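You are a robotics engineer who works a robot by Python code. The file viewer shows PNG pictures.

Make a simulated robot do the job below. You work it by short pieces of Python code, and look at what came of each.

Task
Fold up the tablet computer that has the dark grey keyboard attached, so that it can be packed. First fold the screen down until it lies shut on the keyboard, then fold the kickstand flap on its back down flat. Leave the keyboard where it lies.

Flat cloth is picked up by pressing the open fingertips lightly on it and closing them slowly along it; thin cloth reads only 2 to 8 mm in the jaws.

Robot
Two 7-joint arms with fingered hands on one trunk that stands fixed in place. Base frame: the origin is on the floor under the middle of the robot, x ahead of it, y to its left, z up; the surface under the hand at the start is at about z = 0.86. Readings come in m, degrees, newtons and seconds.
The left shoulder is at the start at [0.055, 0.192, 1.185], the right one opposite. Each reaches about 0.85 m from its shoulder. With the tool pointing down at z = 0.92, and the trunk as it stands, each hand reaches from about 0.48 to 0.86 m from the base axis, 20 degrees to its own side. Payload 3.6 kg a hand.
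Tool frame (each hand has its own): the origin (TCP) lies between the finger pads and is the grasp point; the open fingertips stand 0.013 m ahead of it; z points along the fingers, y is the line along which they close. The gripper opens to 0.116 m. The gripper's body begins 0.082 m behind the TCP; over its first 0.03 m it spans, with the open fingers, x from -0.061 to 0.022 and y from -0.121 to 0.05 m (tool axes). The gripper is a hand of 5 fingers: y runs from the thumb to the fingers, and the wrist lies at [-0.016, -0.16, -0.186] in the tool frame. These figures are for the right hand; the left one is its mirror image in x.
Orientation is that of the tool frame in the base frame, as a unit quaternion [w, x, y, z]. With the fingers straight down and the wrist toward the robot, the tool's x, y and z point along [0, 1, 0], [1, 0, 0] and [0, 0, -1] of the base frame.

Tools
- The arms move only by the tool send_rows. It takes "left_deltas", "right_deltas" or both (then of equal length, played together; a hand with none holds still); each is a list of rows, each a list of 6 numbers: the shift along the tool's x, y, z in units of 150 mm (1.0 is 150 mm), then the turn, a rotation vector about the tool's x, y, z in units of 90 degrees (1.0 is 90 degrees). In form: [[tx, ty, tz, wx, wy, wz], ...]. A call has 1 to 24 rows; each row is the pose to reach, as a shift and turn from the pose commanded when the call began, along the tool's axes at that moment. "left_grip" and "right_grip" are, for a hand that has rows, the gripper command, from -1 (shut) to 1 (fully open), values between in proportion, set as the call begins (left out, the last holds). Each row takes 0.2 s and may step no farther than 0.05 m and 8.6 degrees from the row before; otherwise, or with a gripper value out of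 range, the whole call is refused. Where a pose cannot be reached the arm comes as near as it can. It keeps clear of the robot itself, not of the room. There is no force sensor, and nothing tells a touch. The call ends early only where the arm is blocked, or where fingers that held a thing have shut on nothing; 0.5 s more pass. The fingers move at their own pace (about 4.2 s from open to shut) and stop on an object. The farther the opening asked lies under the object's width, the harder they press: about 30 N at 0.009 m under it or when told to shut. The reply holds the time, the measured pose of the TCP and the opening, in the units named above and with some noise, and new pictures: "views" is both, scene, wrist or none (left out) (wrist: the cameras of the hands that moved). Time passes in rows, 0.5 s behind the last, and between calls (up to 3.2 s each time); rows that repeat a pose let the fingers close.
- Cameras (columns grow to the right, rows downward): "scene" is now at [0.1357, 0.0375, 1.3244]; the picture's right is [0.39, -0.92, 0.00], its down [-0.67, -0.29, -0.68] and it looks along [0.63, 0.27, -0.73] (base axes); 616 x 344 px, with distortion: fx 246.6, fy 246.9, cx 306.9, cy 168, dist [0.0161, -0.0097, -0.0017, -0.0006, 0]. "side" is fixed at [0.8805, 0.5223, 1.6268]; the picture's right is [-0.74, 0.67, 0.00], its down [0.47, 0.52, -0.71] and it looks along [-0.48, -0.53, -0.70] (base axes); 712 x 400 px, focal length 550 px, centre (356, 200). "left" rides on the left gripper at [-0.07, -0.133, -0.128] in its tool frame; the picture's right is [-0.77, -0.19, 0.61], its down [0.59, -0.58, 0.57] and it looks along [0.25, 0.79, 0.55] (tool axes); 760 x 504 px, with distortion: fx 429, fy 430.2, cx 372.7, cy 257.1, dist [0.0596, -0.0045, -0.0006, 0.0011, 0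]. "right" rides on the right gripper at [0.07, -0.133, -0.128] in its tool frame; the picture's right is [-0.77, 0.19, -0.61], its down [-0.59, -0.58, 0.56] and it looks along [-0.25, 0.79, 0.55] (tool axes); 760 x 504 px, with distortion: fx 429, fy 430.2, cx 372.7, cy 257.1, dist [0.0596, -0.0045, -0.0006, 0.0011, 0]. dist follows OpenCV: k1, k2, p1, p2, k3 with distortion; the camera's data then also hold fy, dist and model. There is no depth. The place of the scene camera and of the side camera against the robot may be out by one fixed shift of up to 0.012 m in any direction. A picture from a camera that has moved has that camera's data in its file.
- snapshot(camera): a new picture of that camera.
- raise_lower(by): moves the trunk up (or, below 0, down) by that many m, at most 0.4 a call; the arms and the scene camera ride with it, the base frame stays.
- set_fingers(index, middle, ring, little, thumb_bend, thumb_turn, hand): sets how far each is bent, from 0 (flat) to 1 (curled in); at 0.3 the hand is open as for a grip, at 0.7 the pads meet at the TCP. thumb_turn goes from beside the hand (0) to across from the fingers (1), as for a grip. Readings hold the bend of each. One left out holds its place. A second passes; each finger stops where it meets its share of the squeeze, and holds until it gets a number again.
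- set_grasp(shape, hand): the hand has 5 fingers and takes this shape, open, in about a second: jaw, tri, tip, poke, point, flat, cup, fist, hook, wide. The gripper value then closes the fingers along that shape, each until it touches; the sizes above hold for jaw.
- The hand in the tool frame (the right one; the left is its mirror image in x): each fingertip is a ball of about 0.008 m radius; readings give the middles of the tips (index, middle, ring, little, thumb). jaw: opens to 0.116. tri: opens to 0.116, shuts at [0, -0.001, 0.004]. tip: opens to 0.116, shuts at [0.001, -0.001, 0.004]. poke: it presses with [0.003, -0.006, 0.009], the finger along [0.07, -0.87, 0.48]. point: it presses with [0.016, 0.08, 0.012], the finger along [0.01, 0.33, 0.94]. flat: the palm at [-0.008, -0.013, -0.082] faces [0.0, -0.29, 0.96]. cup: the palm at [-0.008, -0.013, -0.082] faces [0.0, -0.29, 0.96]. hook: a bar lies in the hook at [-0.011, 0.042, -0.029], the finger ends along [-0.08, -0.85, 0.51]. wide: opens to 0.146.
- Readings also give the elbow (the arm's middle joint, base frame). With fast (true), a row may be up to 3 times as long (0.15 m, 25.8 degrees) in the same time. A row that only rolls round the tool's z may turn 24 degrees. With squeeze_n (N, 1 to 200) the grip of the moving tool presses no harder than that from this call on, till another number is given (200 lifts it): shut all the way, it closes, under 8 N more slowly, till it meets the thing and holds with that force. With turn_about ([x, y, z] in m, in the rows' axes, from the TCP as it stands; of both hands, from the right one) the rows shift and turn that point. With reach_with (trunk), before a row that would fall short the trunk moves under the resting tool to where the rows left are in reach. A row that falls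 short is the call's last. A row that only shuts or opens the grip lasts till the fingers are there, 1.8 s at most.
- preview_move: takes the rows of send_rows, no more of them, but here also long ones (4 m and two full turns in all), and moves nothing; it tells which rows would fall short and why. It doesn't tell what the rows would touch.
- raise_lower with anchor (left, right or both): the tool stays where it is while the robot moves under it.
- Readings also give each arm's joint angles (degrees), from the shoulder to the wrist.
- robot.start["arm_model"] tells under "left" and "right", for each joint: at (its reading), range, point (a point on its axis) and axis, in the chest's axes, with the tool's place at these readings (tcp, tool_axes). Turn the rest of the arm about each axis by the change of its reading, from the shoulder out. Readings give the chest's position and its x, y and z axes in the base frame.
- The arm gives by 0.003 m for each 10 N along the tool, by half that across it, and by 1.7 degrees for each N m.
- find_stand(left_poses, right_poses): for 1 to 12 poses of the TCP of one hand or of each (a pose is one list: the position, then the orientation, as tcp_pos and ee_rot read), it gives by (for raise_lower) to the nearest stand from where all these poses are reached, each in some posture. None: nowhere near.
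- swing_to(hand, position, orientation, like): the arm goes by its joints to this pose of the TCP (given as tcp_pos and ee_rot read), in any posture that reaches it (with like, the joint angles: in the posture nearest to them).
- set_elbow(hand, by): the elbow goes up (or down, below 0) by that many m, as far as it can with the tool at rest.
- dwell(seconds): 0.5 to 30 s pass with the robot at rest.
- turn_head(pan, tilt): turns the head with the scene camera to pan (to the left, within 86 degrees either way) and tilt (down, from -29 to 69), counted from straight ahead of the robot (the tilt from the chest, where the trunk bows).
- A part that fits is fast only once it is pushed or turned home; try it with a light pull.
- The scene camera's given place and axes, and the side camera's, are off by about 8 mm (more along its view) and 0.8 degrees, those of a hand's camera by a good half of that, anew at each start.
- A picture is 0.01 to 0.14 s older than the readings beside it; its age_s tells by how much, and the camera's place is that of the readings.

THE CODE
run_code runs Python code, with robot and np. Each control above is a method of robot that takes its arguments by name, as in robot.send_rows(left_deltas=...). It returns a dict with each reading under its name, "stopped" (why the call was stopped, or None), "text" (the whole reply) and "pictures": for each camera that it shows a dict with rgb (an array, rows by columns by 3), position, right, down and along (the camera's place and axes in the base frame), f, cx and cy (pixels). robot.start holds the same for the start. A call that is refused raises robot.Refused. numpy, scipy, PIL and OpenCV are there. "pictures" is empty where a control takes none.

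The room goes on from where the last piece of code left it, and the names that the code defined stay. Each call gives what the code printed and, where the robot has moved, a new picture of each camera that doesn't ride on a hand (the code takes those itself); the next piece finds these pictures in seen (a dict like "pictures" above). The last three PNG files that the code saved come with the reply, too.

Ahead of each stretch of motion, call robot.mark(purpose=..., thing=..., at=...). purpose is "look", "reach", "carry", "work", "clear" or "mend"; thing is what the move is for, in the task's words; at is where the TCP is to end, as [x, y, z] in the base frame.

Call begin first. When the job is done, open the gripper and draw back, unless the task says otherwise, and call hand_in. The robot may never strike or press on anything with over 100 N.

Request:
begin()

```text
The code runs in /workdir/runs/start0.
time: 0.0
left_tcp_pos: [0.4393, 0.4118, 1.2132]
left_ee_rot: [0.0, 0.707, 0.707, 0.0]
left_opening: 0.116
left_shape: jaw
left_bend: [0.3, 0.3, 0.3, 0.3, 0.3, 0.98]
left_fingertips: [[-0.0095, 0.066, 0.0054], [0.0109, 0.0657, 0.0054], [0.0283, 0.066, 0.0001], [0.0432, 0.0666, -0.0207], [0.0006, -0.067, 0.0037]]
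left_joint angles: [20.7, 82.8, 37.8, 110.6, 81.7, -97.1, 20.1]
left_elbow: [0.1192, 0.4979, 1.169]
right_tcp_pos: [0.5987, -0.0382, 1.2686]
right_ee_rot: [-0.001, 0.707, 0.708, 0.0]
right_opening: 0.1156
right_shape: jaw
right_bend: [0.3, 0.3, 0.3, 0.3, 0.3, 0.98]
right_fingertips: [[0.0092, 0.0658, 0.0057], [-0.0108, 0.0652, 0.0051], [-0.0274, 0.0658, -0.0006], [-0.0431, 0.0658, -0.0198], [0.0003, -0.0675, 0.004]]
right_joint angles: [97.4, 38.4, -33.7, 90.6, 50.1, -109.0, 52.4]
right_elbow: [0.3682, -0.2593, 1.2655]
trunk travel left (down, up): [-0.379, 0.384]
chest position: [0.0284, 0.0007, 1.1858]
chest axes: [[0.9956, -0.0002, -0.0938], [0.0002, 1.0, -0.0003], [0.0938, 0.0003, 0.9956]]
head pan, tilt: [23.0, 47.0]
at 0 s; pictures: scene, side
```

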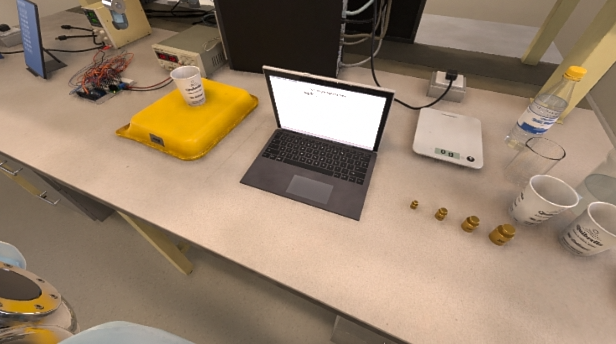

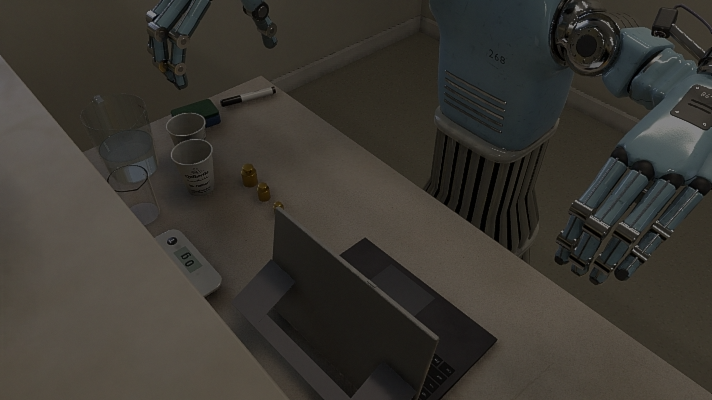

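```python
from PIL import Image
import cv2, json
st=robot.start
print(st.keys())
for k,p in st['pictures'].items():
    print(k,{a:b for a,b in p.items() if a!='rgb'})
print(st['arm_model'])
def save(p,name,box=None,s=3,gain=1.0,gamma=1.0):
    im=p['rgb'] if isinstance(p,dict) else p
    im=np.asarray(im).astype(float)
    if box: im=im[box[1]:box[3],box[0]:box[2]]
    im=np.clip((im*gain/255)**gamma*255,0,255).astype(np.uint8)
    im=cv2.resize(im,None,fx=s,fy=s,interpolation=cv2.INTER_CUBIC)
    Image.fromarray(im).save(name)
P=st['pictures']
save(P['scene'],'a.png',(200,30,500,240),5)
save(P['side'],'b.png',(200,180,520,400),5,gain=2.2)
```

```text
dict_keys(['stopped', 'text', 'time', 'left_tcp_pos', 'left_ee_rot', 'left_opening', 'left_shape', 'left_bend', 'left_fingertips', 'left_joint angles', 'left_elbow', 'right_tcp_pos', 'right_ee_rot', 'right_opening', 'right_shape', 'right_bend', 'right_fingertips', 'right_joint angles', 'right_elbow', 'trunk travel left (down, up)', 'chest position', 'chest axes', 'head pan, tilt', 'pictures', 'arm_model'])
scene {'position': array([0.1357, 0.0375, 1.3244]), 'right': array([ 3.906e-01, -9.206e-01,  1.000e-04]), 'down': array([-0.6738, -0.286 , -0.6813]), 'along': array([ 0.6272,  0.266 , -0.732 ]), 'f': 246.6, 'cx': 306.9, 'cy': 168.0, 'fy': 246.9, 'dist': array([ 0.0161, -0.0097, -0.0017, -0.0006,  0.    ]), 'model': 'radial', 'age_s': 0.115}
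right {'position': array([0.4657, 0.032 , 1.3948]), 'right': array([ 0.1878, -0.7686,  0.6115]), 'down': array([-0.5774, -0.59  , -0.5644]), 'along': array([ 0.7946, -0.2472, -0.5546]), 'f': 429.0, 'cx': 372.7, 'cy': 257.1, 'fy': 430.2, 'dist': array([ 0.0596, -0.0045, -0.0006,  0.0011,  0.    ]), 'model': 'radial', 'age_s': 0.114}
left {'position': array([0.306 , 0.3425, 1.3425]), 'right': array([-0.1864, -0.7694, -0.611 ]), 'down': array([-0.5773,  0.5889, -0.5656]), 'along': array([ 0.795 ,  0.2473, -0.5539]), 'f': 429.0, 'cx': 372.7, 'cy': 257.1, 'fy': 430.2, 'dist': array([ 0.0596, -0.0045, -0.0006,  0.0011,  0.    ]), 'model': 'radial', 'age_s': 0.087}
side {'position': array([0.8805, 0.5223, 1.6268]), 'right': array([-0.7403,  0.6723,  0.    ]), 'down': array([ 0.4706,  0.5182, -0.7142]), 'along': array([-0.4802, -0.5287, -0.7   ]), 'f': 549.5, 'cx': 356.0, 'cy': 200.0, 'age_s': 0.085}
{'left': {'at': [20.68, 82.79, 37.77, 110.59, 81.74, -97.13, 20.14], 'range': [[-66.0, 170.0], [-23.0, 147.0], [-147.0, 147.0], [2.0, 144.0], [-164.0, 164.0], [-115.0, 115.0], [-172.0, 172.0]], 'point': [[0.0196, 0.1242, 0.0001], [0.0267, 0.1919, 0.0014], [0.0404, 0.284, -0.0079], [0.088, 0.4991, -0.0052], [0.1396, 0.4945, 0.0764], [0.229, 0.4276, 0.2373], [0.2731, 0.4276, 0.2045]], 'axis': [[0.0001, -0.9553, -0.2958], [0.9354, -0.1045, 0.3377], [-0.1459, -0.9843, 0.0997], [0.8275, -0.1767, -0.533], [-0.4563, 0.3417, -0.8216], [-0.2051, -0.9388, -0.2766], [-0.8026, -0.0005, 0.5965]], 'slides': [False, False, False, False, False, False, False], 'tcp': [0.4059, 0.4115, 0.0668], 'tool_axes': [[-0.0004, 1.0, 0.0002], [0.9956, 0.0004, 0.0937], [0.0937, 0.0003, -0.9956]]}, 'right': {'at': [97.37, 38.41, -33.74, 90.62, 50.14, -109.0, 52.42], 'range': [[-66.0, 170.0], [-23.0, 147.0], [-147.0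, 147.0], [2.0, 144.0], [-164.0, 164.0], [-115.0, 115.0], [-172.0, 172.0]], 'point': [[0.0196, -0.1249, 0.0001], [0.0395, -0.1863, 0.0217], [0.1261, -0.2153, 0.0424], [0.3307, -0.2614, 0.11], [0.3653, -0.2012, 0.1773], [0.3814, -0.0545, 0.306], [0.4256, -0.0545, 0.2732]], 'axis': [[-0.0001, -0.9554, 0.2952], [0.1286, -0.2928, -0.9475], [0.9244, -0.3106, 0.2214], [-0.37, -0.5893, 0.7182], [0.0826, 0.7491, 0.6573], [0.4731, -0.6099, 0.6357], [0.8024, 0.0005, -0.5967]], 'slides': [False, False, False, False, False, False, False], 'tcp': [0.5582, -0.0382, 0.1355], 'tool_axes': [[-0.0004, 1.0, 0.0004], [0.9956, 0.0003, 0.0935], [0.0935, 0.0004, -0.9956]]}}
at 0 s; pictures: a.png, b.png
```

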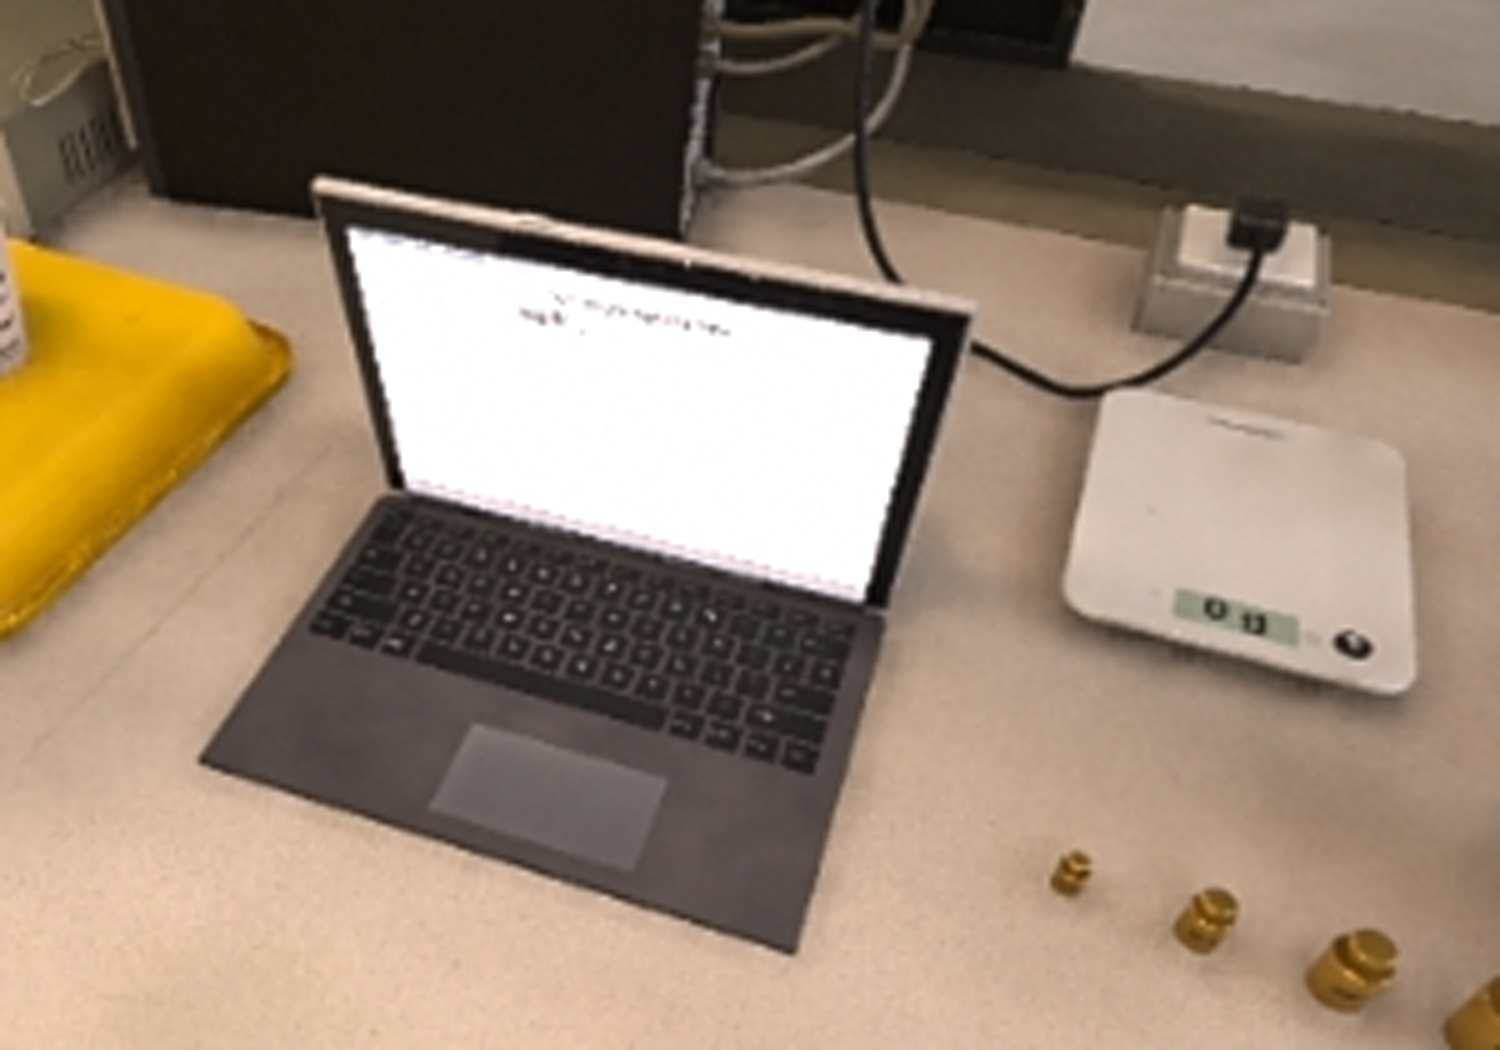

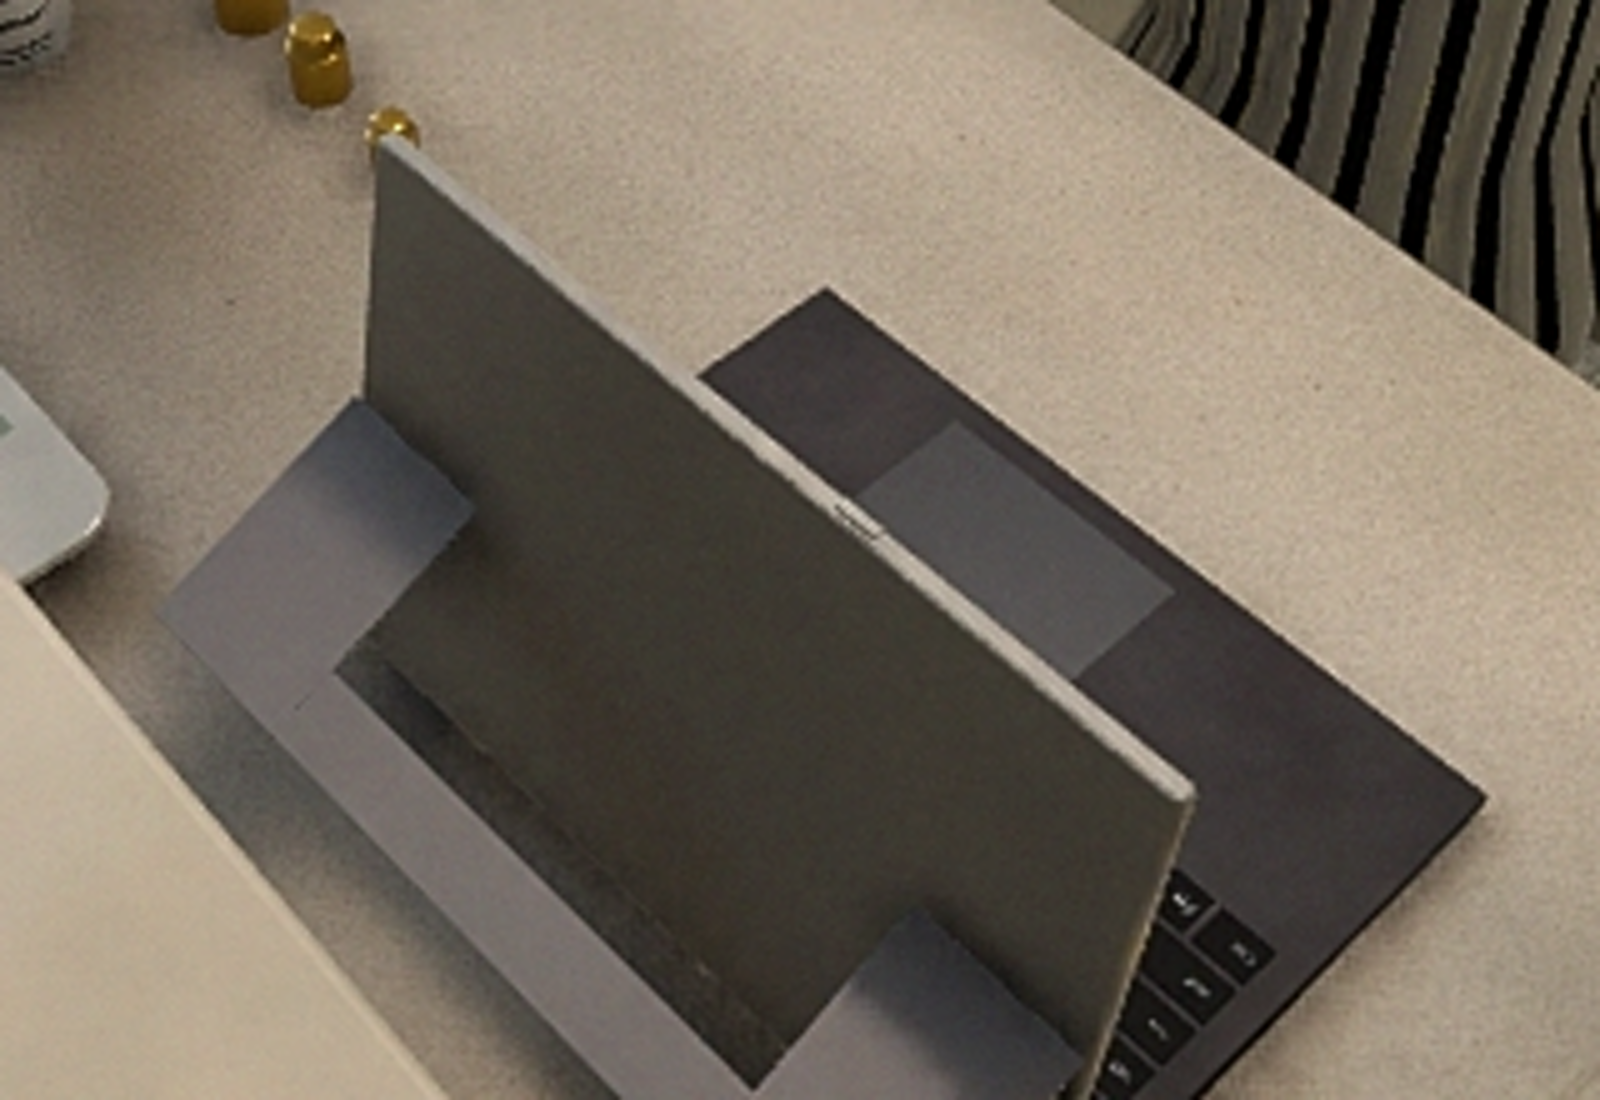

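```python
save(P['left'],'a.png',None,2)
save(P['right'],'b.png',None,2)
save(P['side'],'c.png',None,2,gain=2.2)
```

```text
at 0 s; pictures: a.png, b.png, c.png
```

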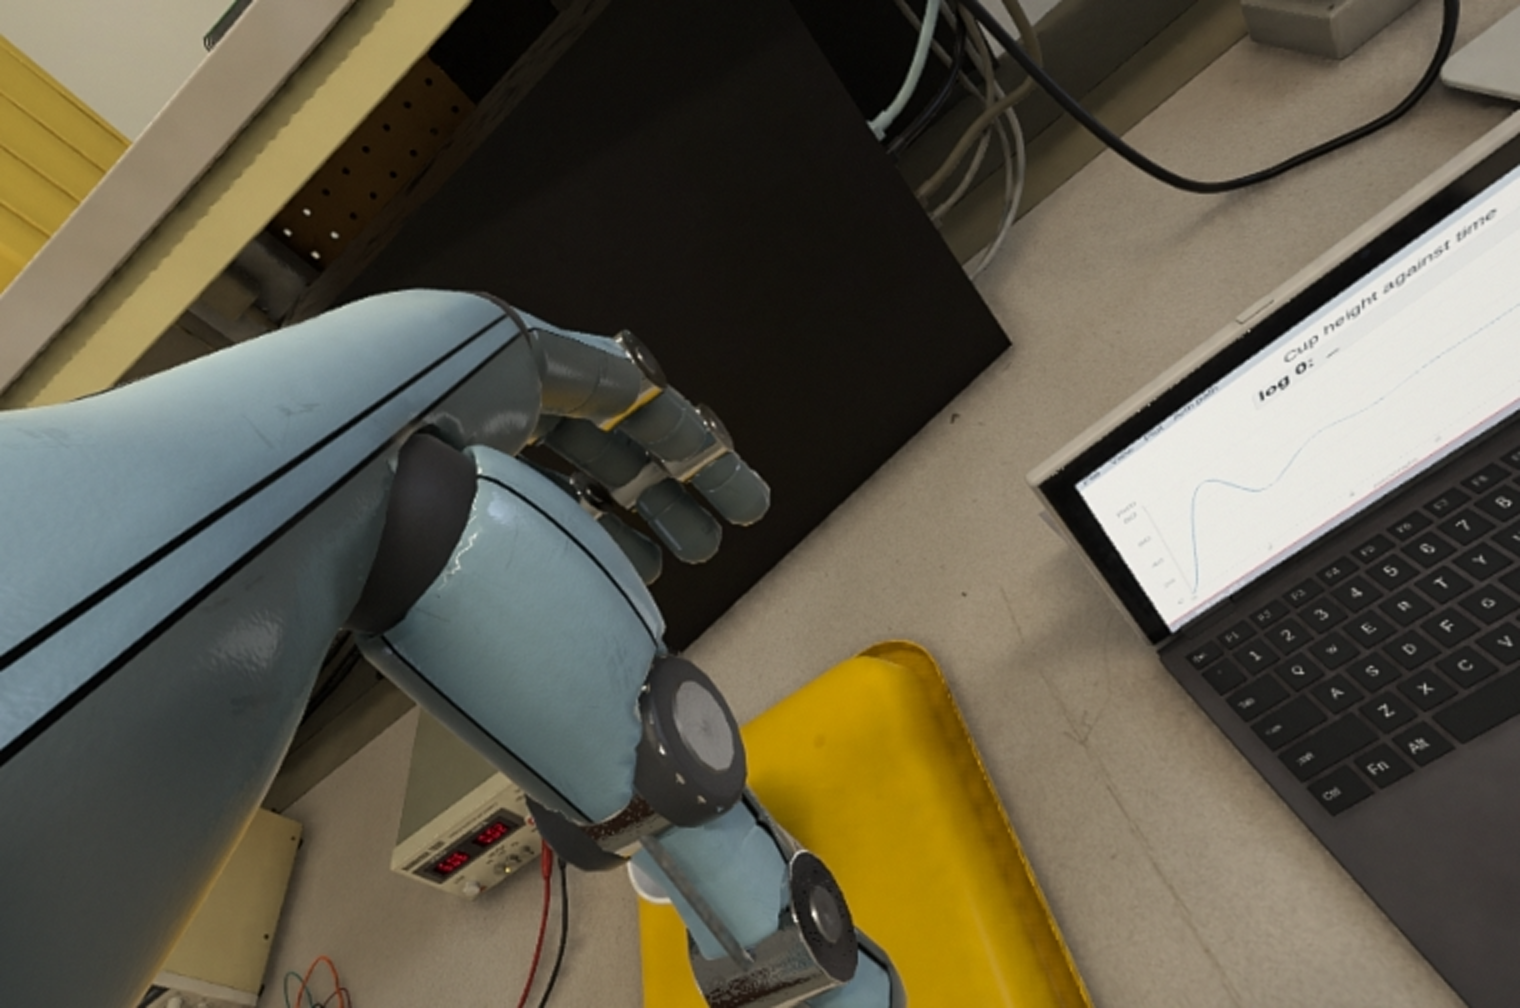

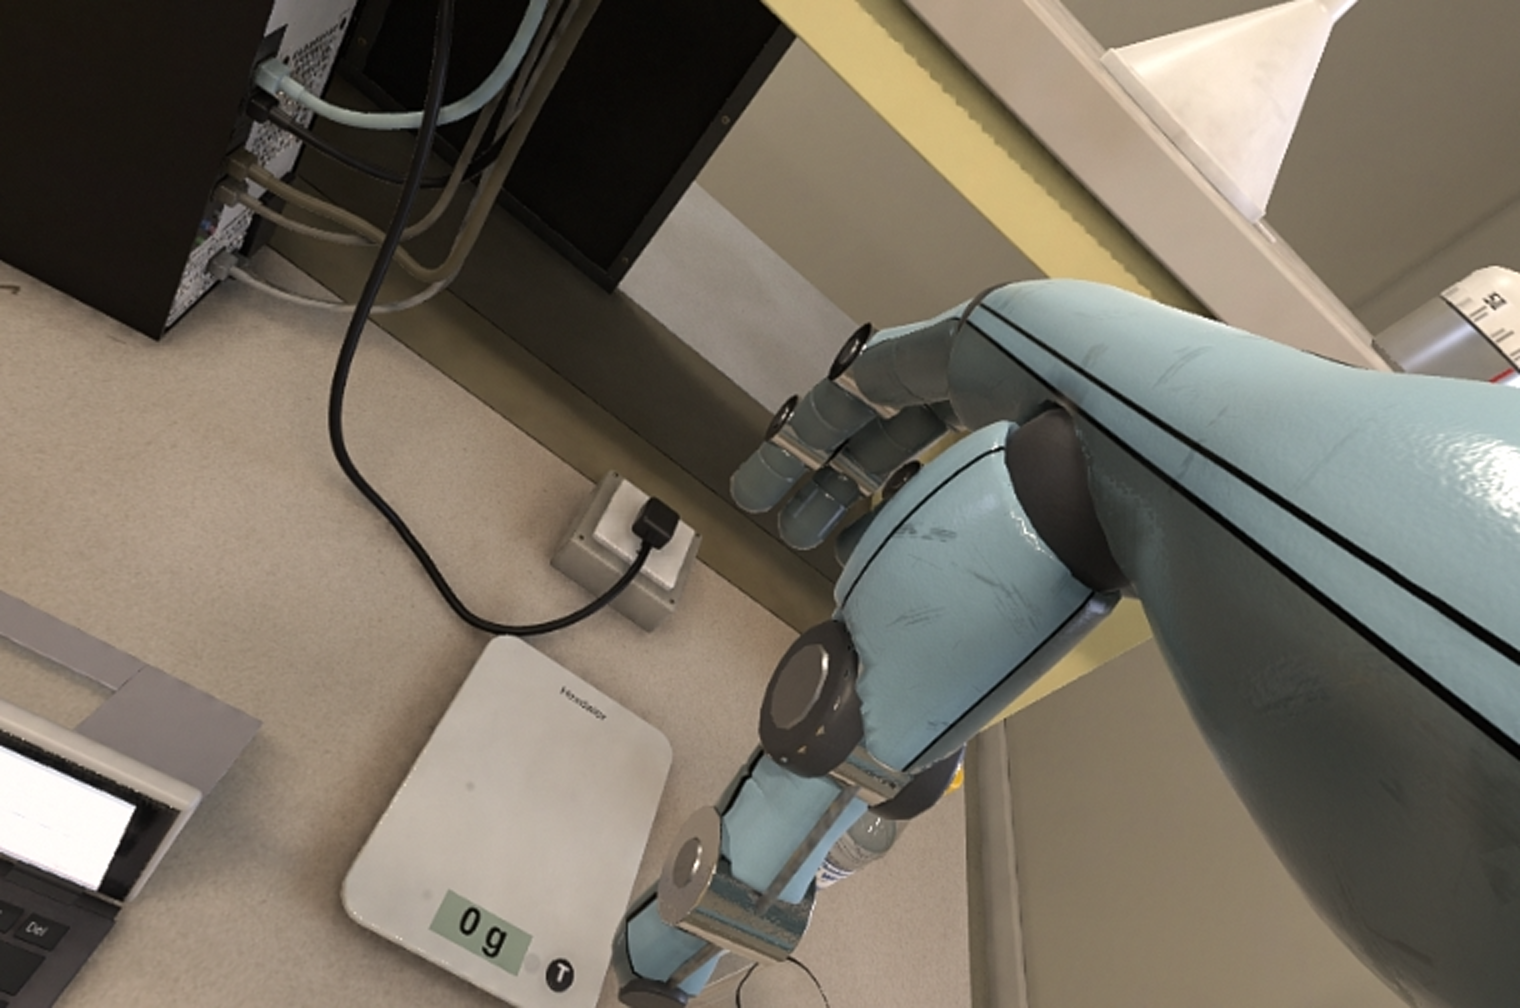

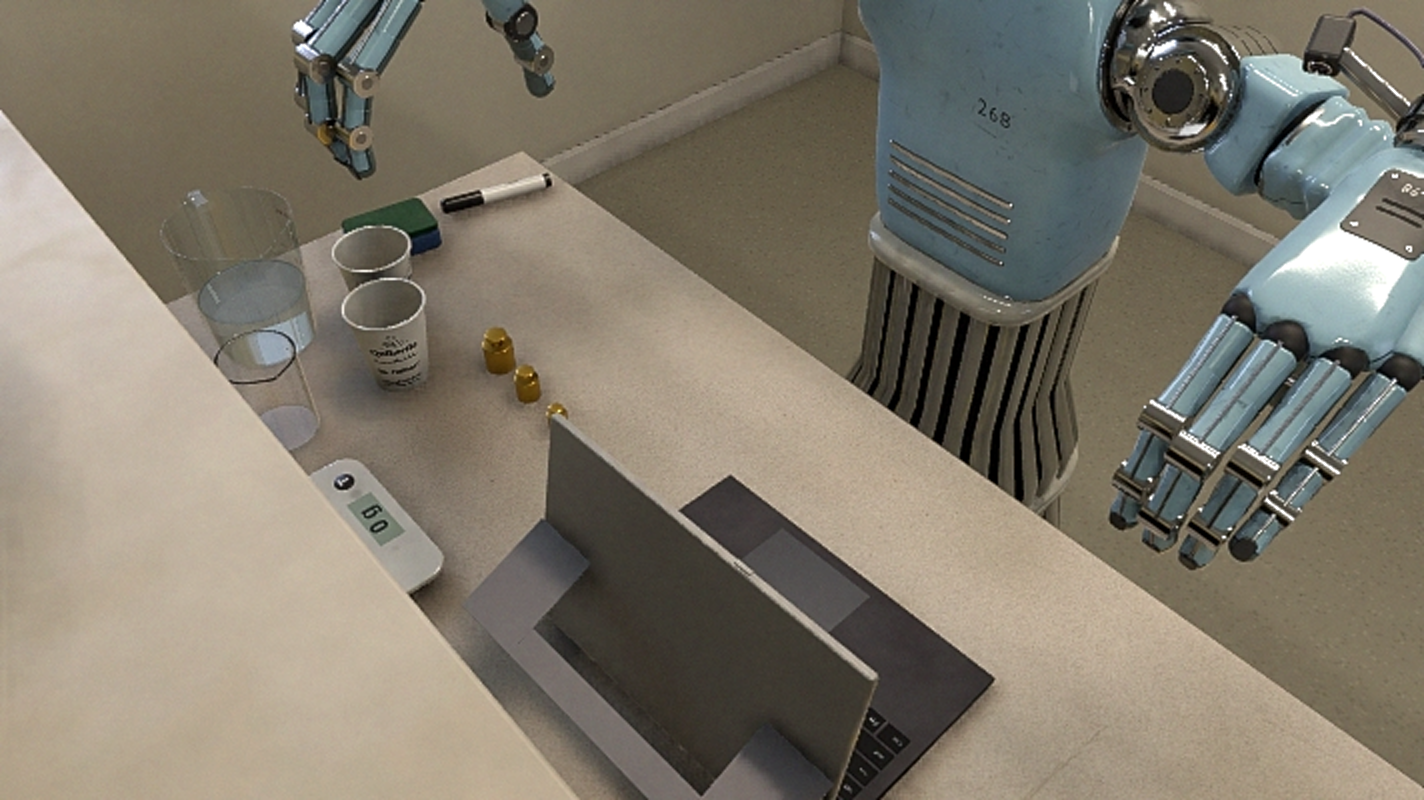

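```python
def Kd(p):
    K=np.array([[p['f'],0,p['cx']],[0,p.get('fy',p['f']),p['cy']],[0,0,1.]])
    return K,np.array(p.get('dist',np.zeros(5)),float)
def Rc(p): return np.array([p['right'],p['down'],p['along']],float)
def ray(p,uv):
    K,d=Kd(p)
    x=cv2.undistortPoints(np.array([[uv]],float),K,d)[0,0]
    v=Rc(p).T@np.array([x[0],x[1],1]); return np.array(p['position'],float),v/np.linalg.norm(v)
def proj(p,X):
    K,d=Kd(p); X=np.atleast_2d(np.array(X,float))
    Xc=(X-p['position'])@Rc(p).T
    return cv2.projectPoints(Xc,np.zeros(3),np.zeros(3),K,d)[0][:,0]
def tri(obs):
    A=np.zeros((3,3));b=np.zeros(3);rs=[]
    for p,uv in obs:
        o,v=ray(p,uv);M=np.eye(3)-np.outer(v,v);A+=M;b+=M@o;rs.append((o,M))
    X=np.linalg.solve(A,b)
    return X,[round(float(np.linalg.norm(M@(X-o))),4) for o,M in rs]
def onz(p,uv,z):
    o,v=ray(p,uv);return o+v*(z-o[2])/v[2]
np.set_printoptions(precision=4,suppress=True)
def un(X,Y,x0=0,y0=0,s=2): return (x0+(X+.5)/s-.5,y0+(Y+.5)/s-.5)
sc=lambda X,Y:(P['scene'],un(X,Y,200,30,5))
sd=lambda X,Y:(P['side'],un(X,Y,200,180,5))
lf=lambda X,Y:(P['left'],un(X,Y))
rt=lambda X,Y:(P['right'],un(X,Y))
OBS={'kFL':[sc(200,762),sd(1487,795)],'kFR':[sc(797,950),sd(827,288)],
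'sTL':[sc(315,185),sd(1190,793),lf(1031,477)],'sTR':[sc(975,308),sd(385,138),rt(198,798)],
'hL':[sc(388,494),lf(1160,652)],'hR':[sc(885,617),rt(121,908)],
'ksR':[sd(157,612),rt(262,722)],
'padFL':[sc(430,808),sd(1176,592)],'padFR':[sc(637,872),sd(957,422)],
'scaleT':[sc(1352,643),rt(560,973),(P['side'],un(344,482))],
'w3':[sc(1370,940),(P['side'],un(526,370))],
'pc':[lf(1012,345),rt(160,340)],
'btn':[sc(530,218),sd(858,520),lf(1258,309)],
}
for k,o in OBS.items(): print(k,*tri(o))
for k in ['kFL','kFR']:
    print(k,[onz(p,uv,0.865) for p,uv in OBS[k]])
save(P['left'],'a.png',(490,130,760,420),5)
save(P['right'],'b.png',(0,280,200,504),6)
```

```text
kFL [0.4135 0.3289 0.8789] [0.0023, 0.0023]
kFR [0.4229 0.0431 0.8833] [0.0003, 0.0003]
sTL [0.5847 0.3332 1.0768] [0.0026, 0.0024, 0.0031]
sTR [0.6002 0.047  1.0799] [0.0052, 0.0025, 0.0051]
hL [0.6045 0.3286 0.8959] [0.0036, 0.0036]
hR [0.6356 0.0491 0.8807] [0.0034, 0.0034]
ksR [0.7008 0.0496 0.9568] [0.0016, 0.0016]
padFL [0.4292 0.2155 0.8825] [0.0013, 0.0013]
padFR [0.4324 0.1175 0.8835] [0.001, 0.001]
scaleT [ 0.6913 -0.1653  0.8989] [0.0047, 0.0029, 0.0031]
w3 [ 0.4954 -0.1611  0.914 ] [0.004, 0.004]
pc [0.9459 0.2652 0.8705] [0.0025, 0.0025]
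btn [0.5876 0.23   1.0799] [0.0037, 0.0024, 0.0039]
kFL [array([0.4233, 0.3359, 0.865 ]), array([0.4032, 0.3271, 0.865 ])]
kFR [array([0.4346, 0.0437, 0.865 ]), array([0.4118, 0.031 , 0.865 ])]
at 0 s; pictures: a.png, b.png
```

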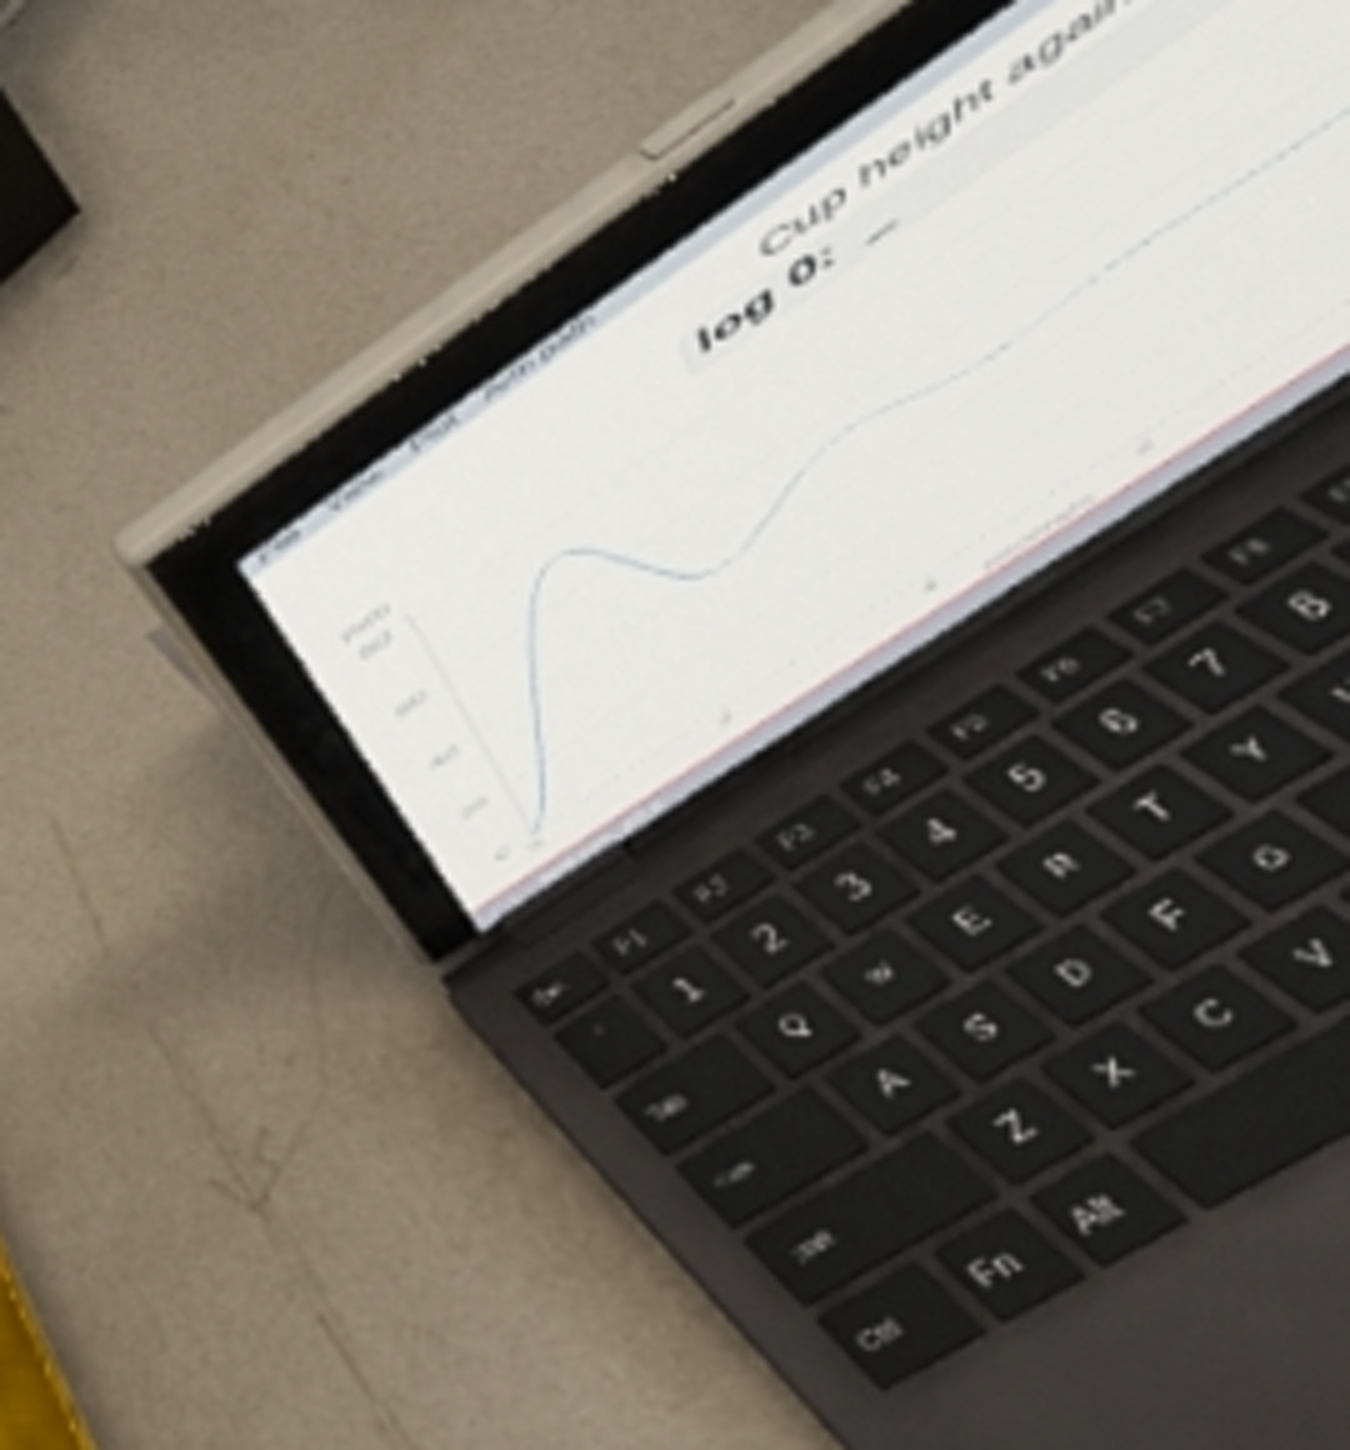

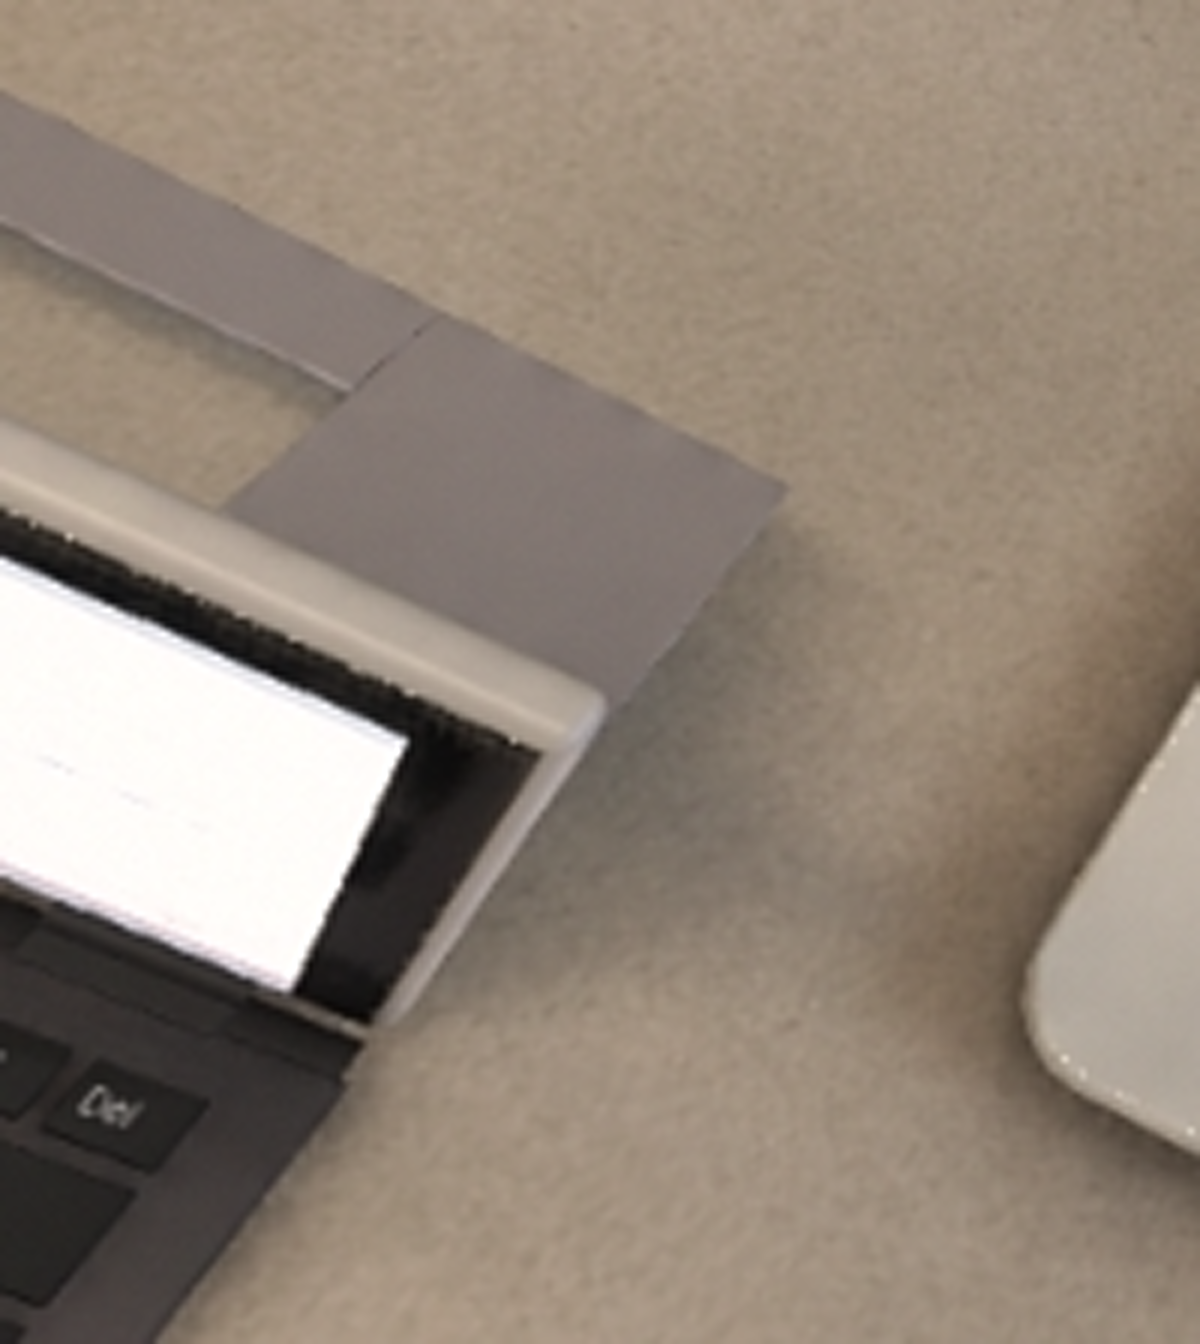

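```python
def snap(cam,n=1):
    acc=[];p=None
    for i in range(n):
        r=robot.snapshot(camera=cam); p=r['pictures'][cam]; acc.append(p['rgb'].astype(float))
    p=dict(p); p['rgb']=np.mean(acc,0); return p,r
P0={}
for c in ['scene','side','left','right']:
    P0[c],r=snap(c,3 if c=='side' else 1)
    print(c,P0[c]['position'],P0[c]['along'])
print(r['text'])
from scipy.spatial.transform import Rotation as Rot
def q2R(q): return Rot.from_quat([q[1],q[2],q[3],q[0]]).as_matrix()
def R2q(R):
    q=Rot.from_matrix(R).as_quat(); return [float(q[3]),float(q[0]),float(q[1]),float(q[2])]
def tips(r,h): return np.array(r[h+'_tcp_pos'])+np.array(r[h+'_fingertips'])@q2R(r[h+'_ee_rot']).T
def draw(p,name,box,s,pts=(),lines=(),gain=1,gamma=1):
    save(p,name,box,s,gain,gamma); im=np.array(Image.open(name))
    x0,y0=(box[0],box[1]) if box else (0,0)
    f=lambda uv:(int(round((uv[0]-x0+.5)*s-.5)),int(round((uv[1]-y0+.5)*s-.5)))
    for X in pts: cv2.circle(im,f(proj(p,X)[0]),3,(255,0,0),-1)
    for L in lines:
        L=np.array(L); 
        for a,b in zip(L[:-1],L[1:]):
            Q=np.linspace(a,b,12); 
            Xc=(Q-p['position'])@Rc(p).T
            ok=(Xc[:,2]>0.02)&(np.hypot(Xc[:,0],Xc[:,1])<1.6*Xc[:,2])
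            uv=proj(p,Q)
            for i in range(11):
                if ok[i] and ok[i+1]: cv2.line(im,f(uv[i]),f(uv[i+1]),(0,255,0),1,cv2.LINE_AA)
    Image.fromarray(im).save(name)
draw(P0['side'],'a.png',(130,0,300,110),8,tips(st,'right'),gain=2.5)
draw(P0['side'],'b.png',(540,180,690,300),8,tips(st,'left'),gain=2.5)
draw(P0['left'],'c.png',(260,160,420,320),6,tips(st,'left'),gain=1.5)
```

```text
scene [0.1357 0.0375 1.3244] [ 0.6272  0.266  -0.732 ]
side [0.8805 0.5223 1.6268] [-0.4802 -0.5287 -0.7   ]
left [0.306  0.3425 1.3425] [ 0.795   0.2473 -0.5539]
right [0.4657 0.032  1.3948] [ 0.7946 -0.2472 -0.5546]
taken
at 0 s; pictures: a.png, b.png, c.png
```

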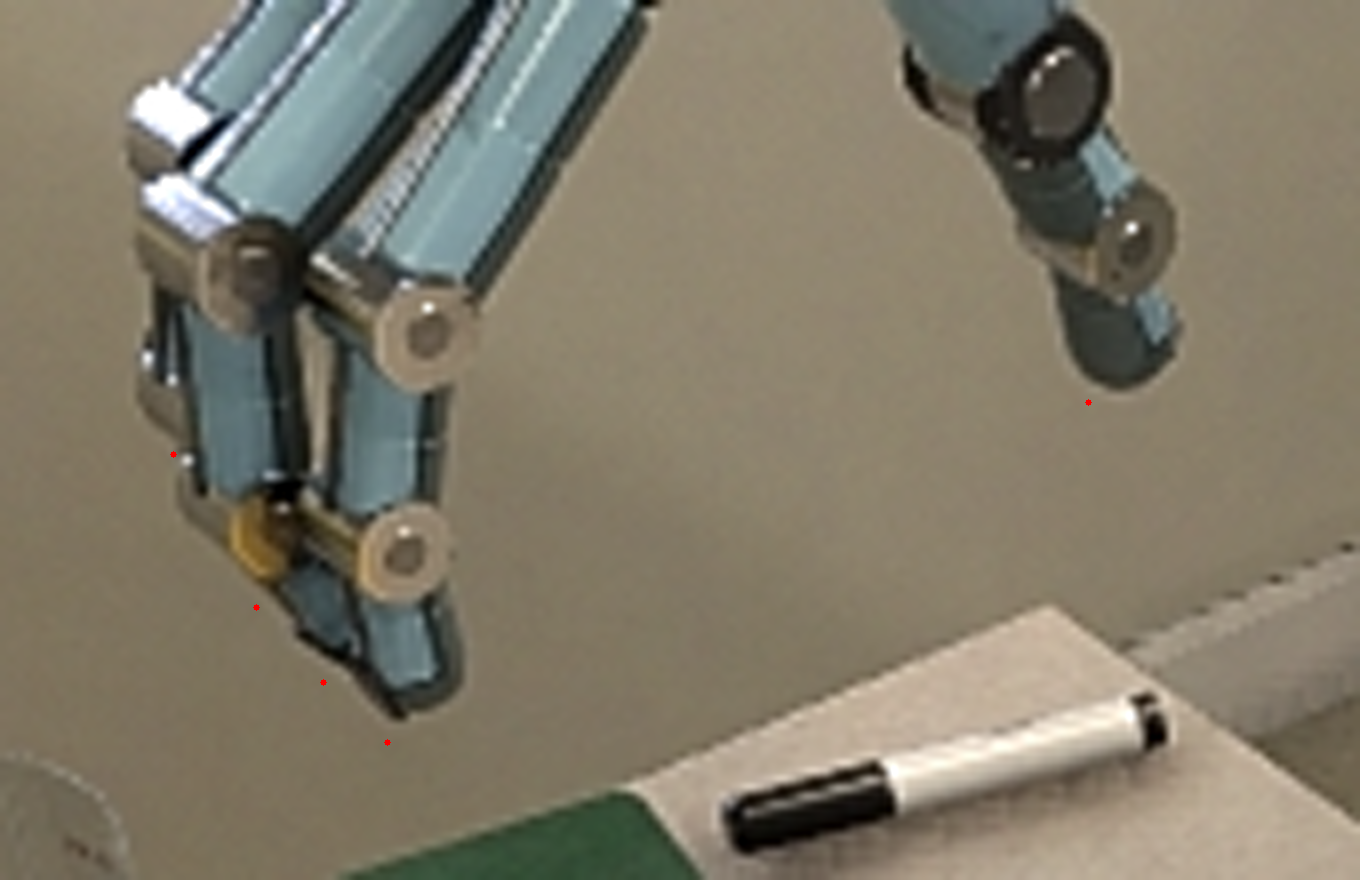

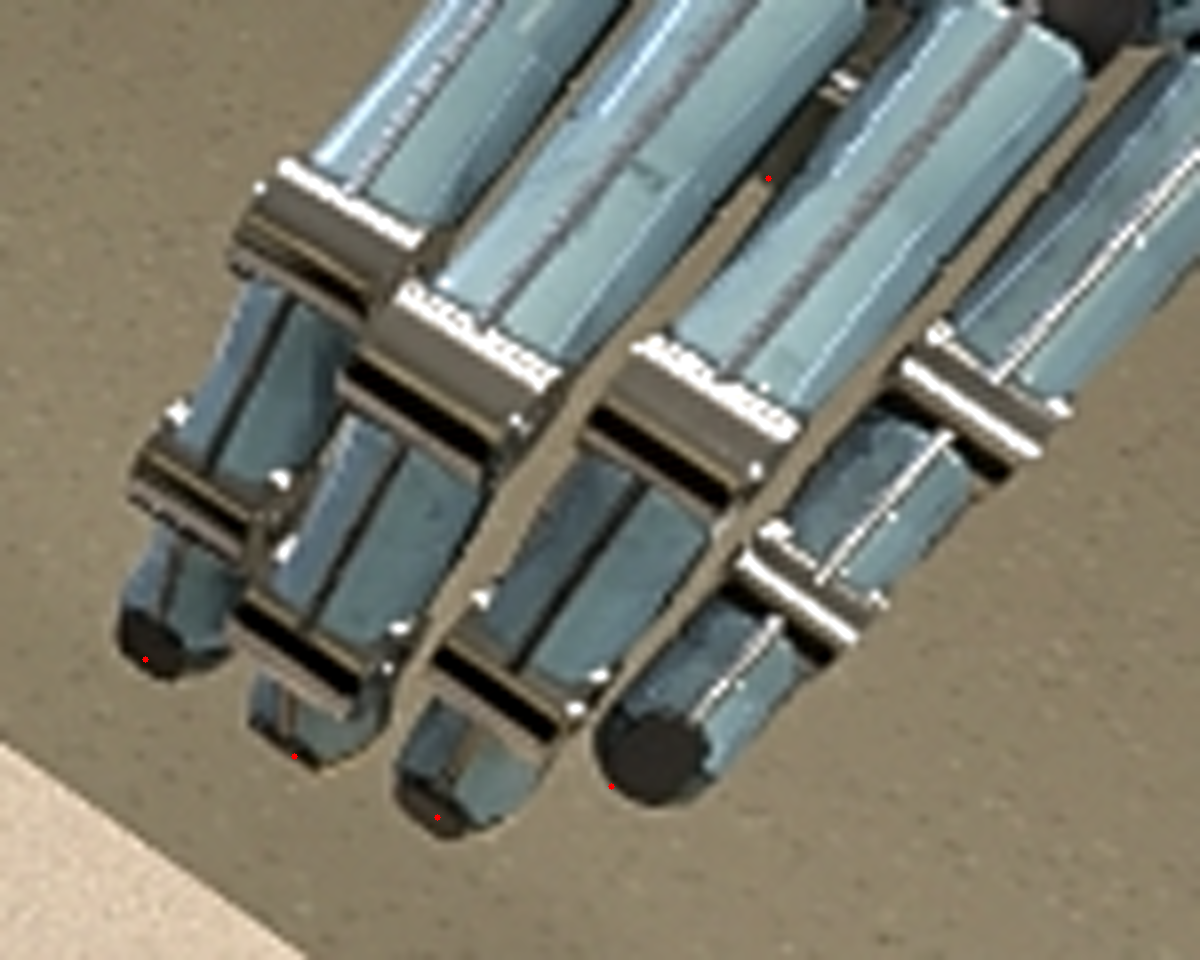

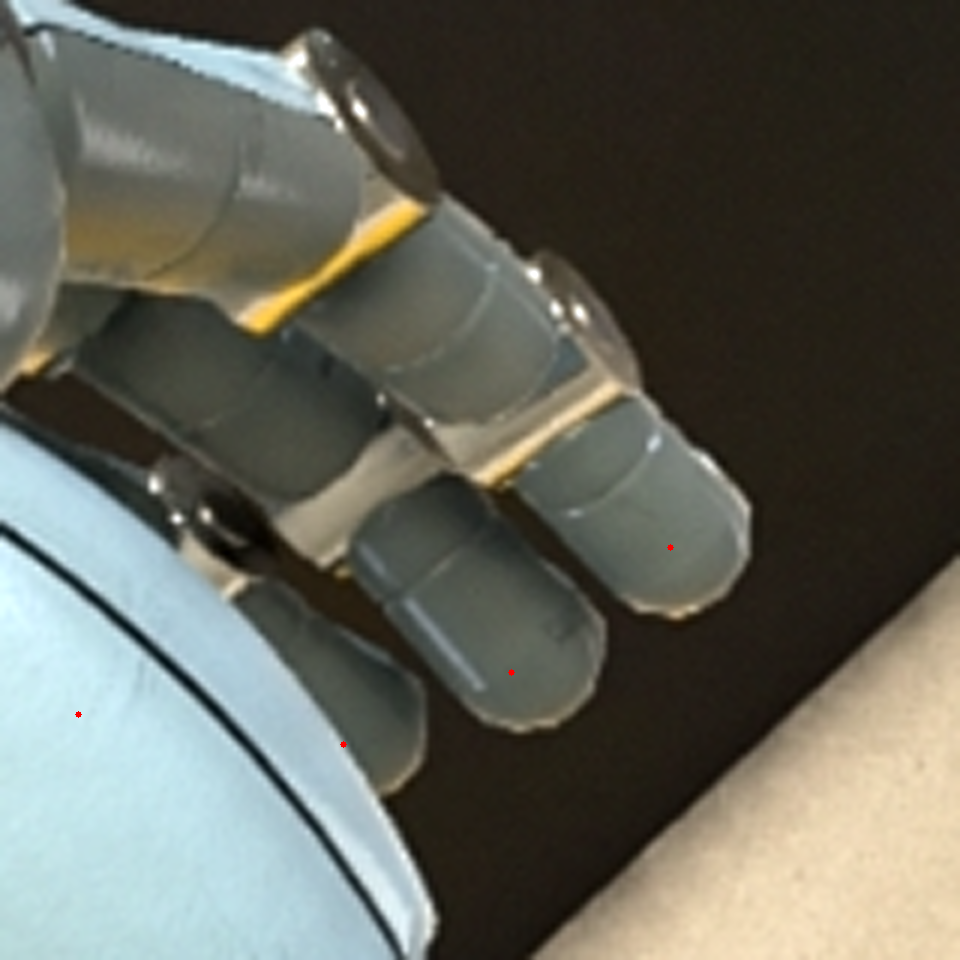

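```python
draw(P0['right'],'a.png',(340,180,480,300),7,tips(st,'right'),gain=1.5)
save(P0['side'],'b.png',(220,195,380,335),9,gain=2.5)
save(P0['side'],'c.png',(340,290,510,400),9,gain=2.5)
```

```text
at 0 s; pictures: a.png, b.png, c.png
```

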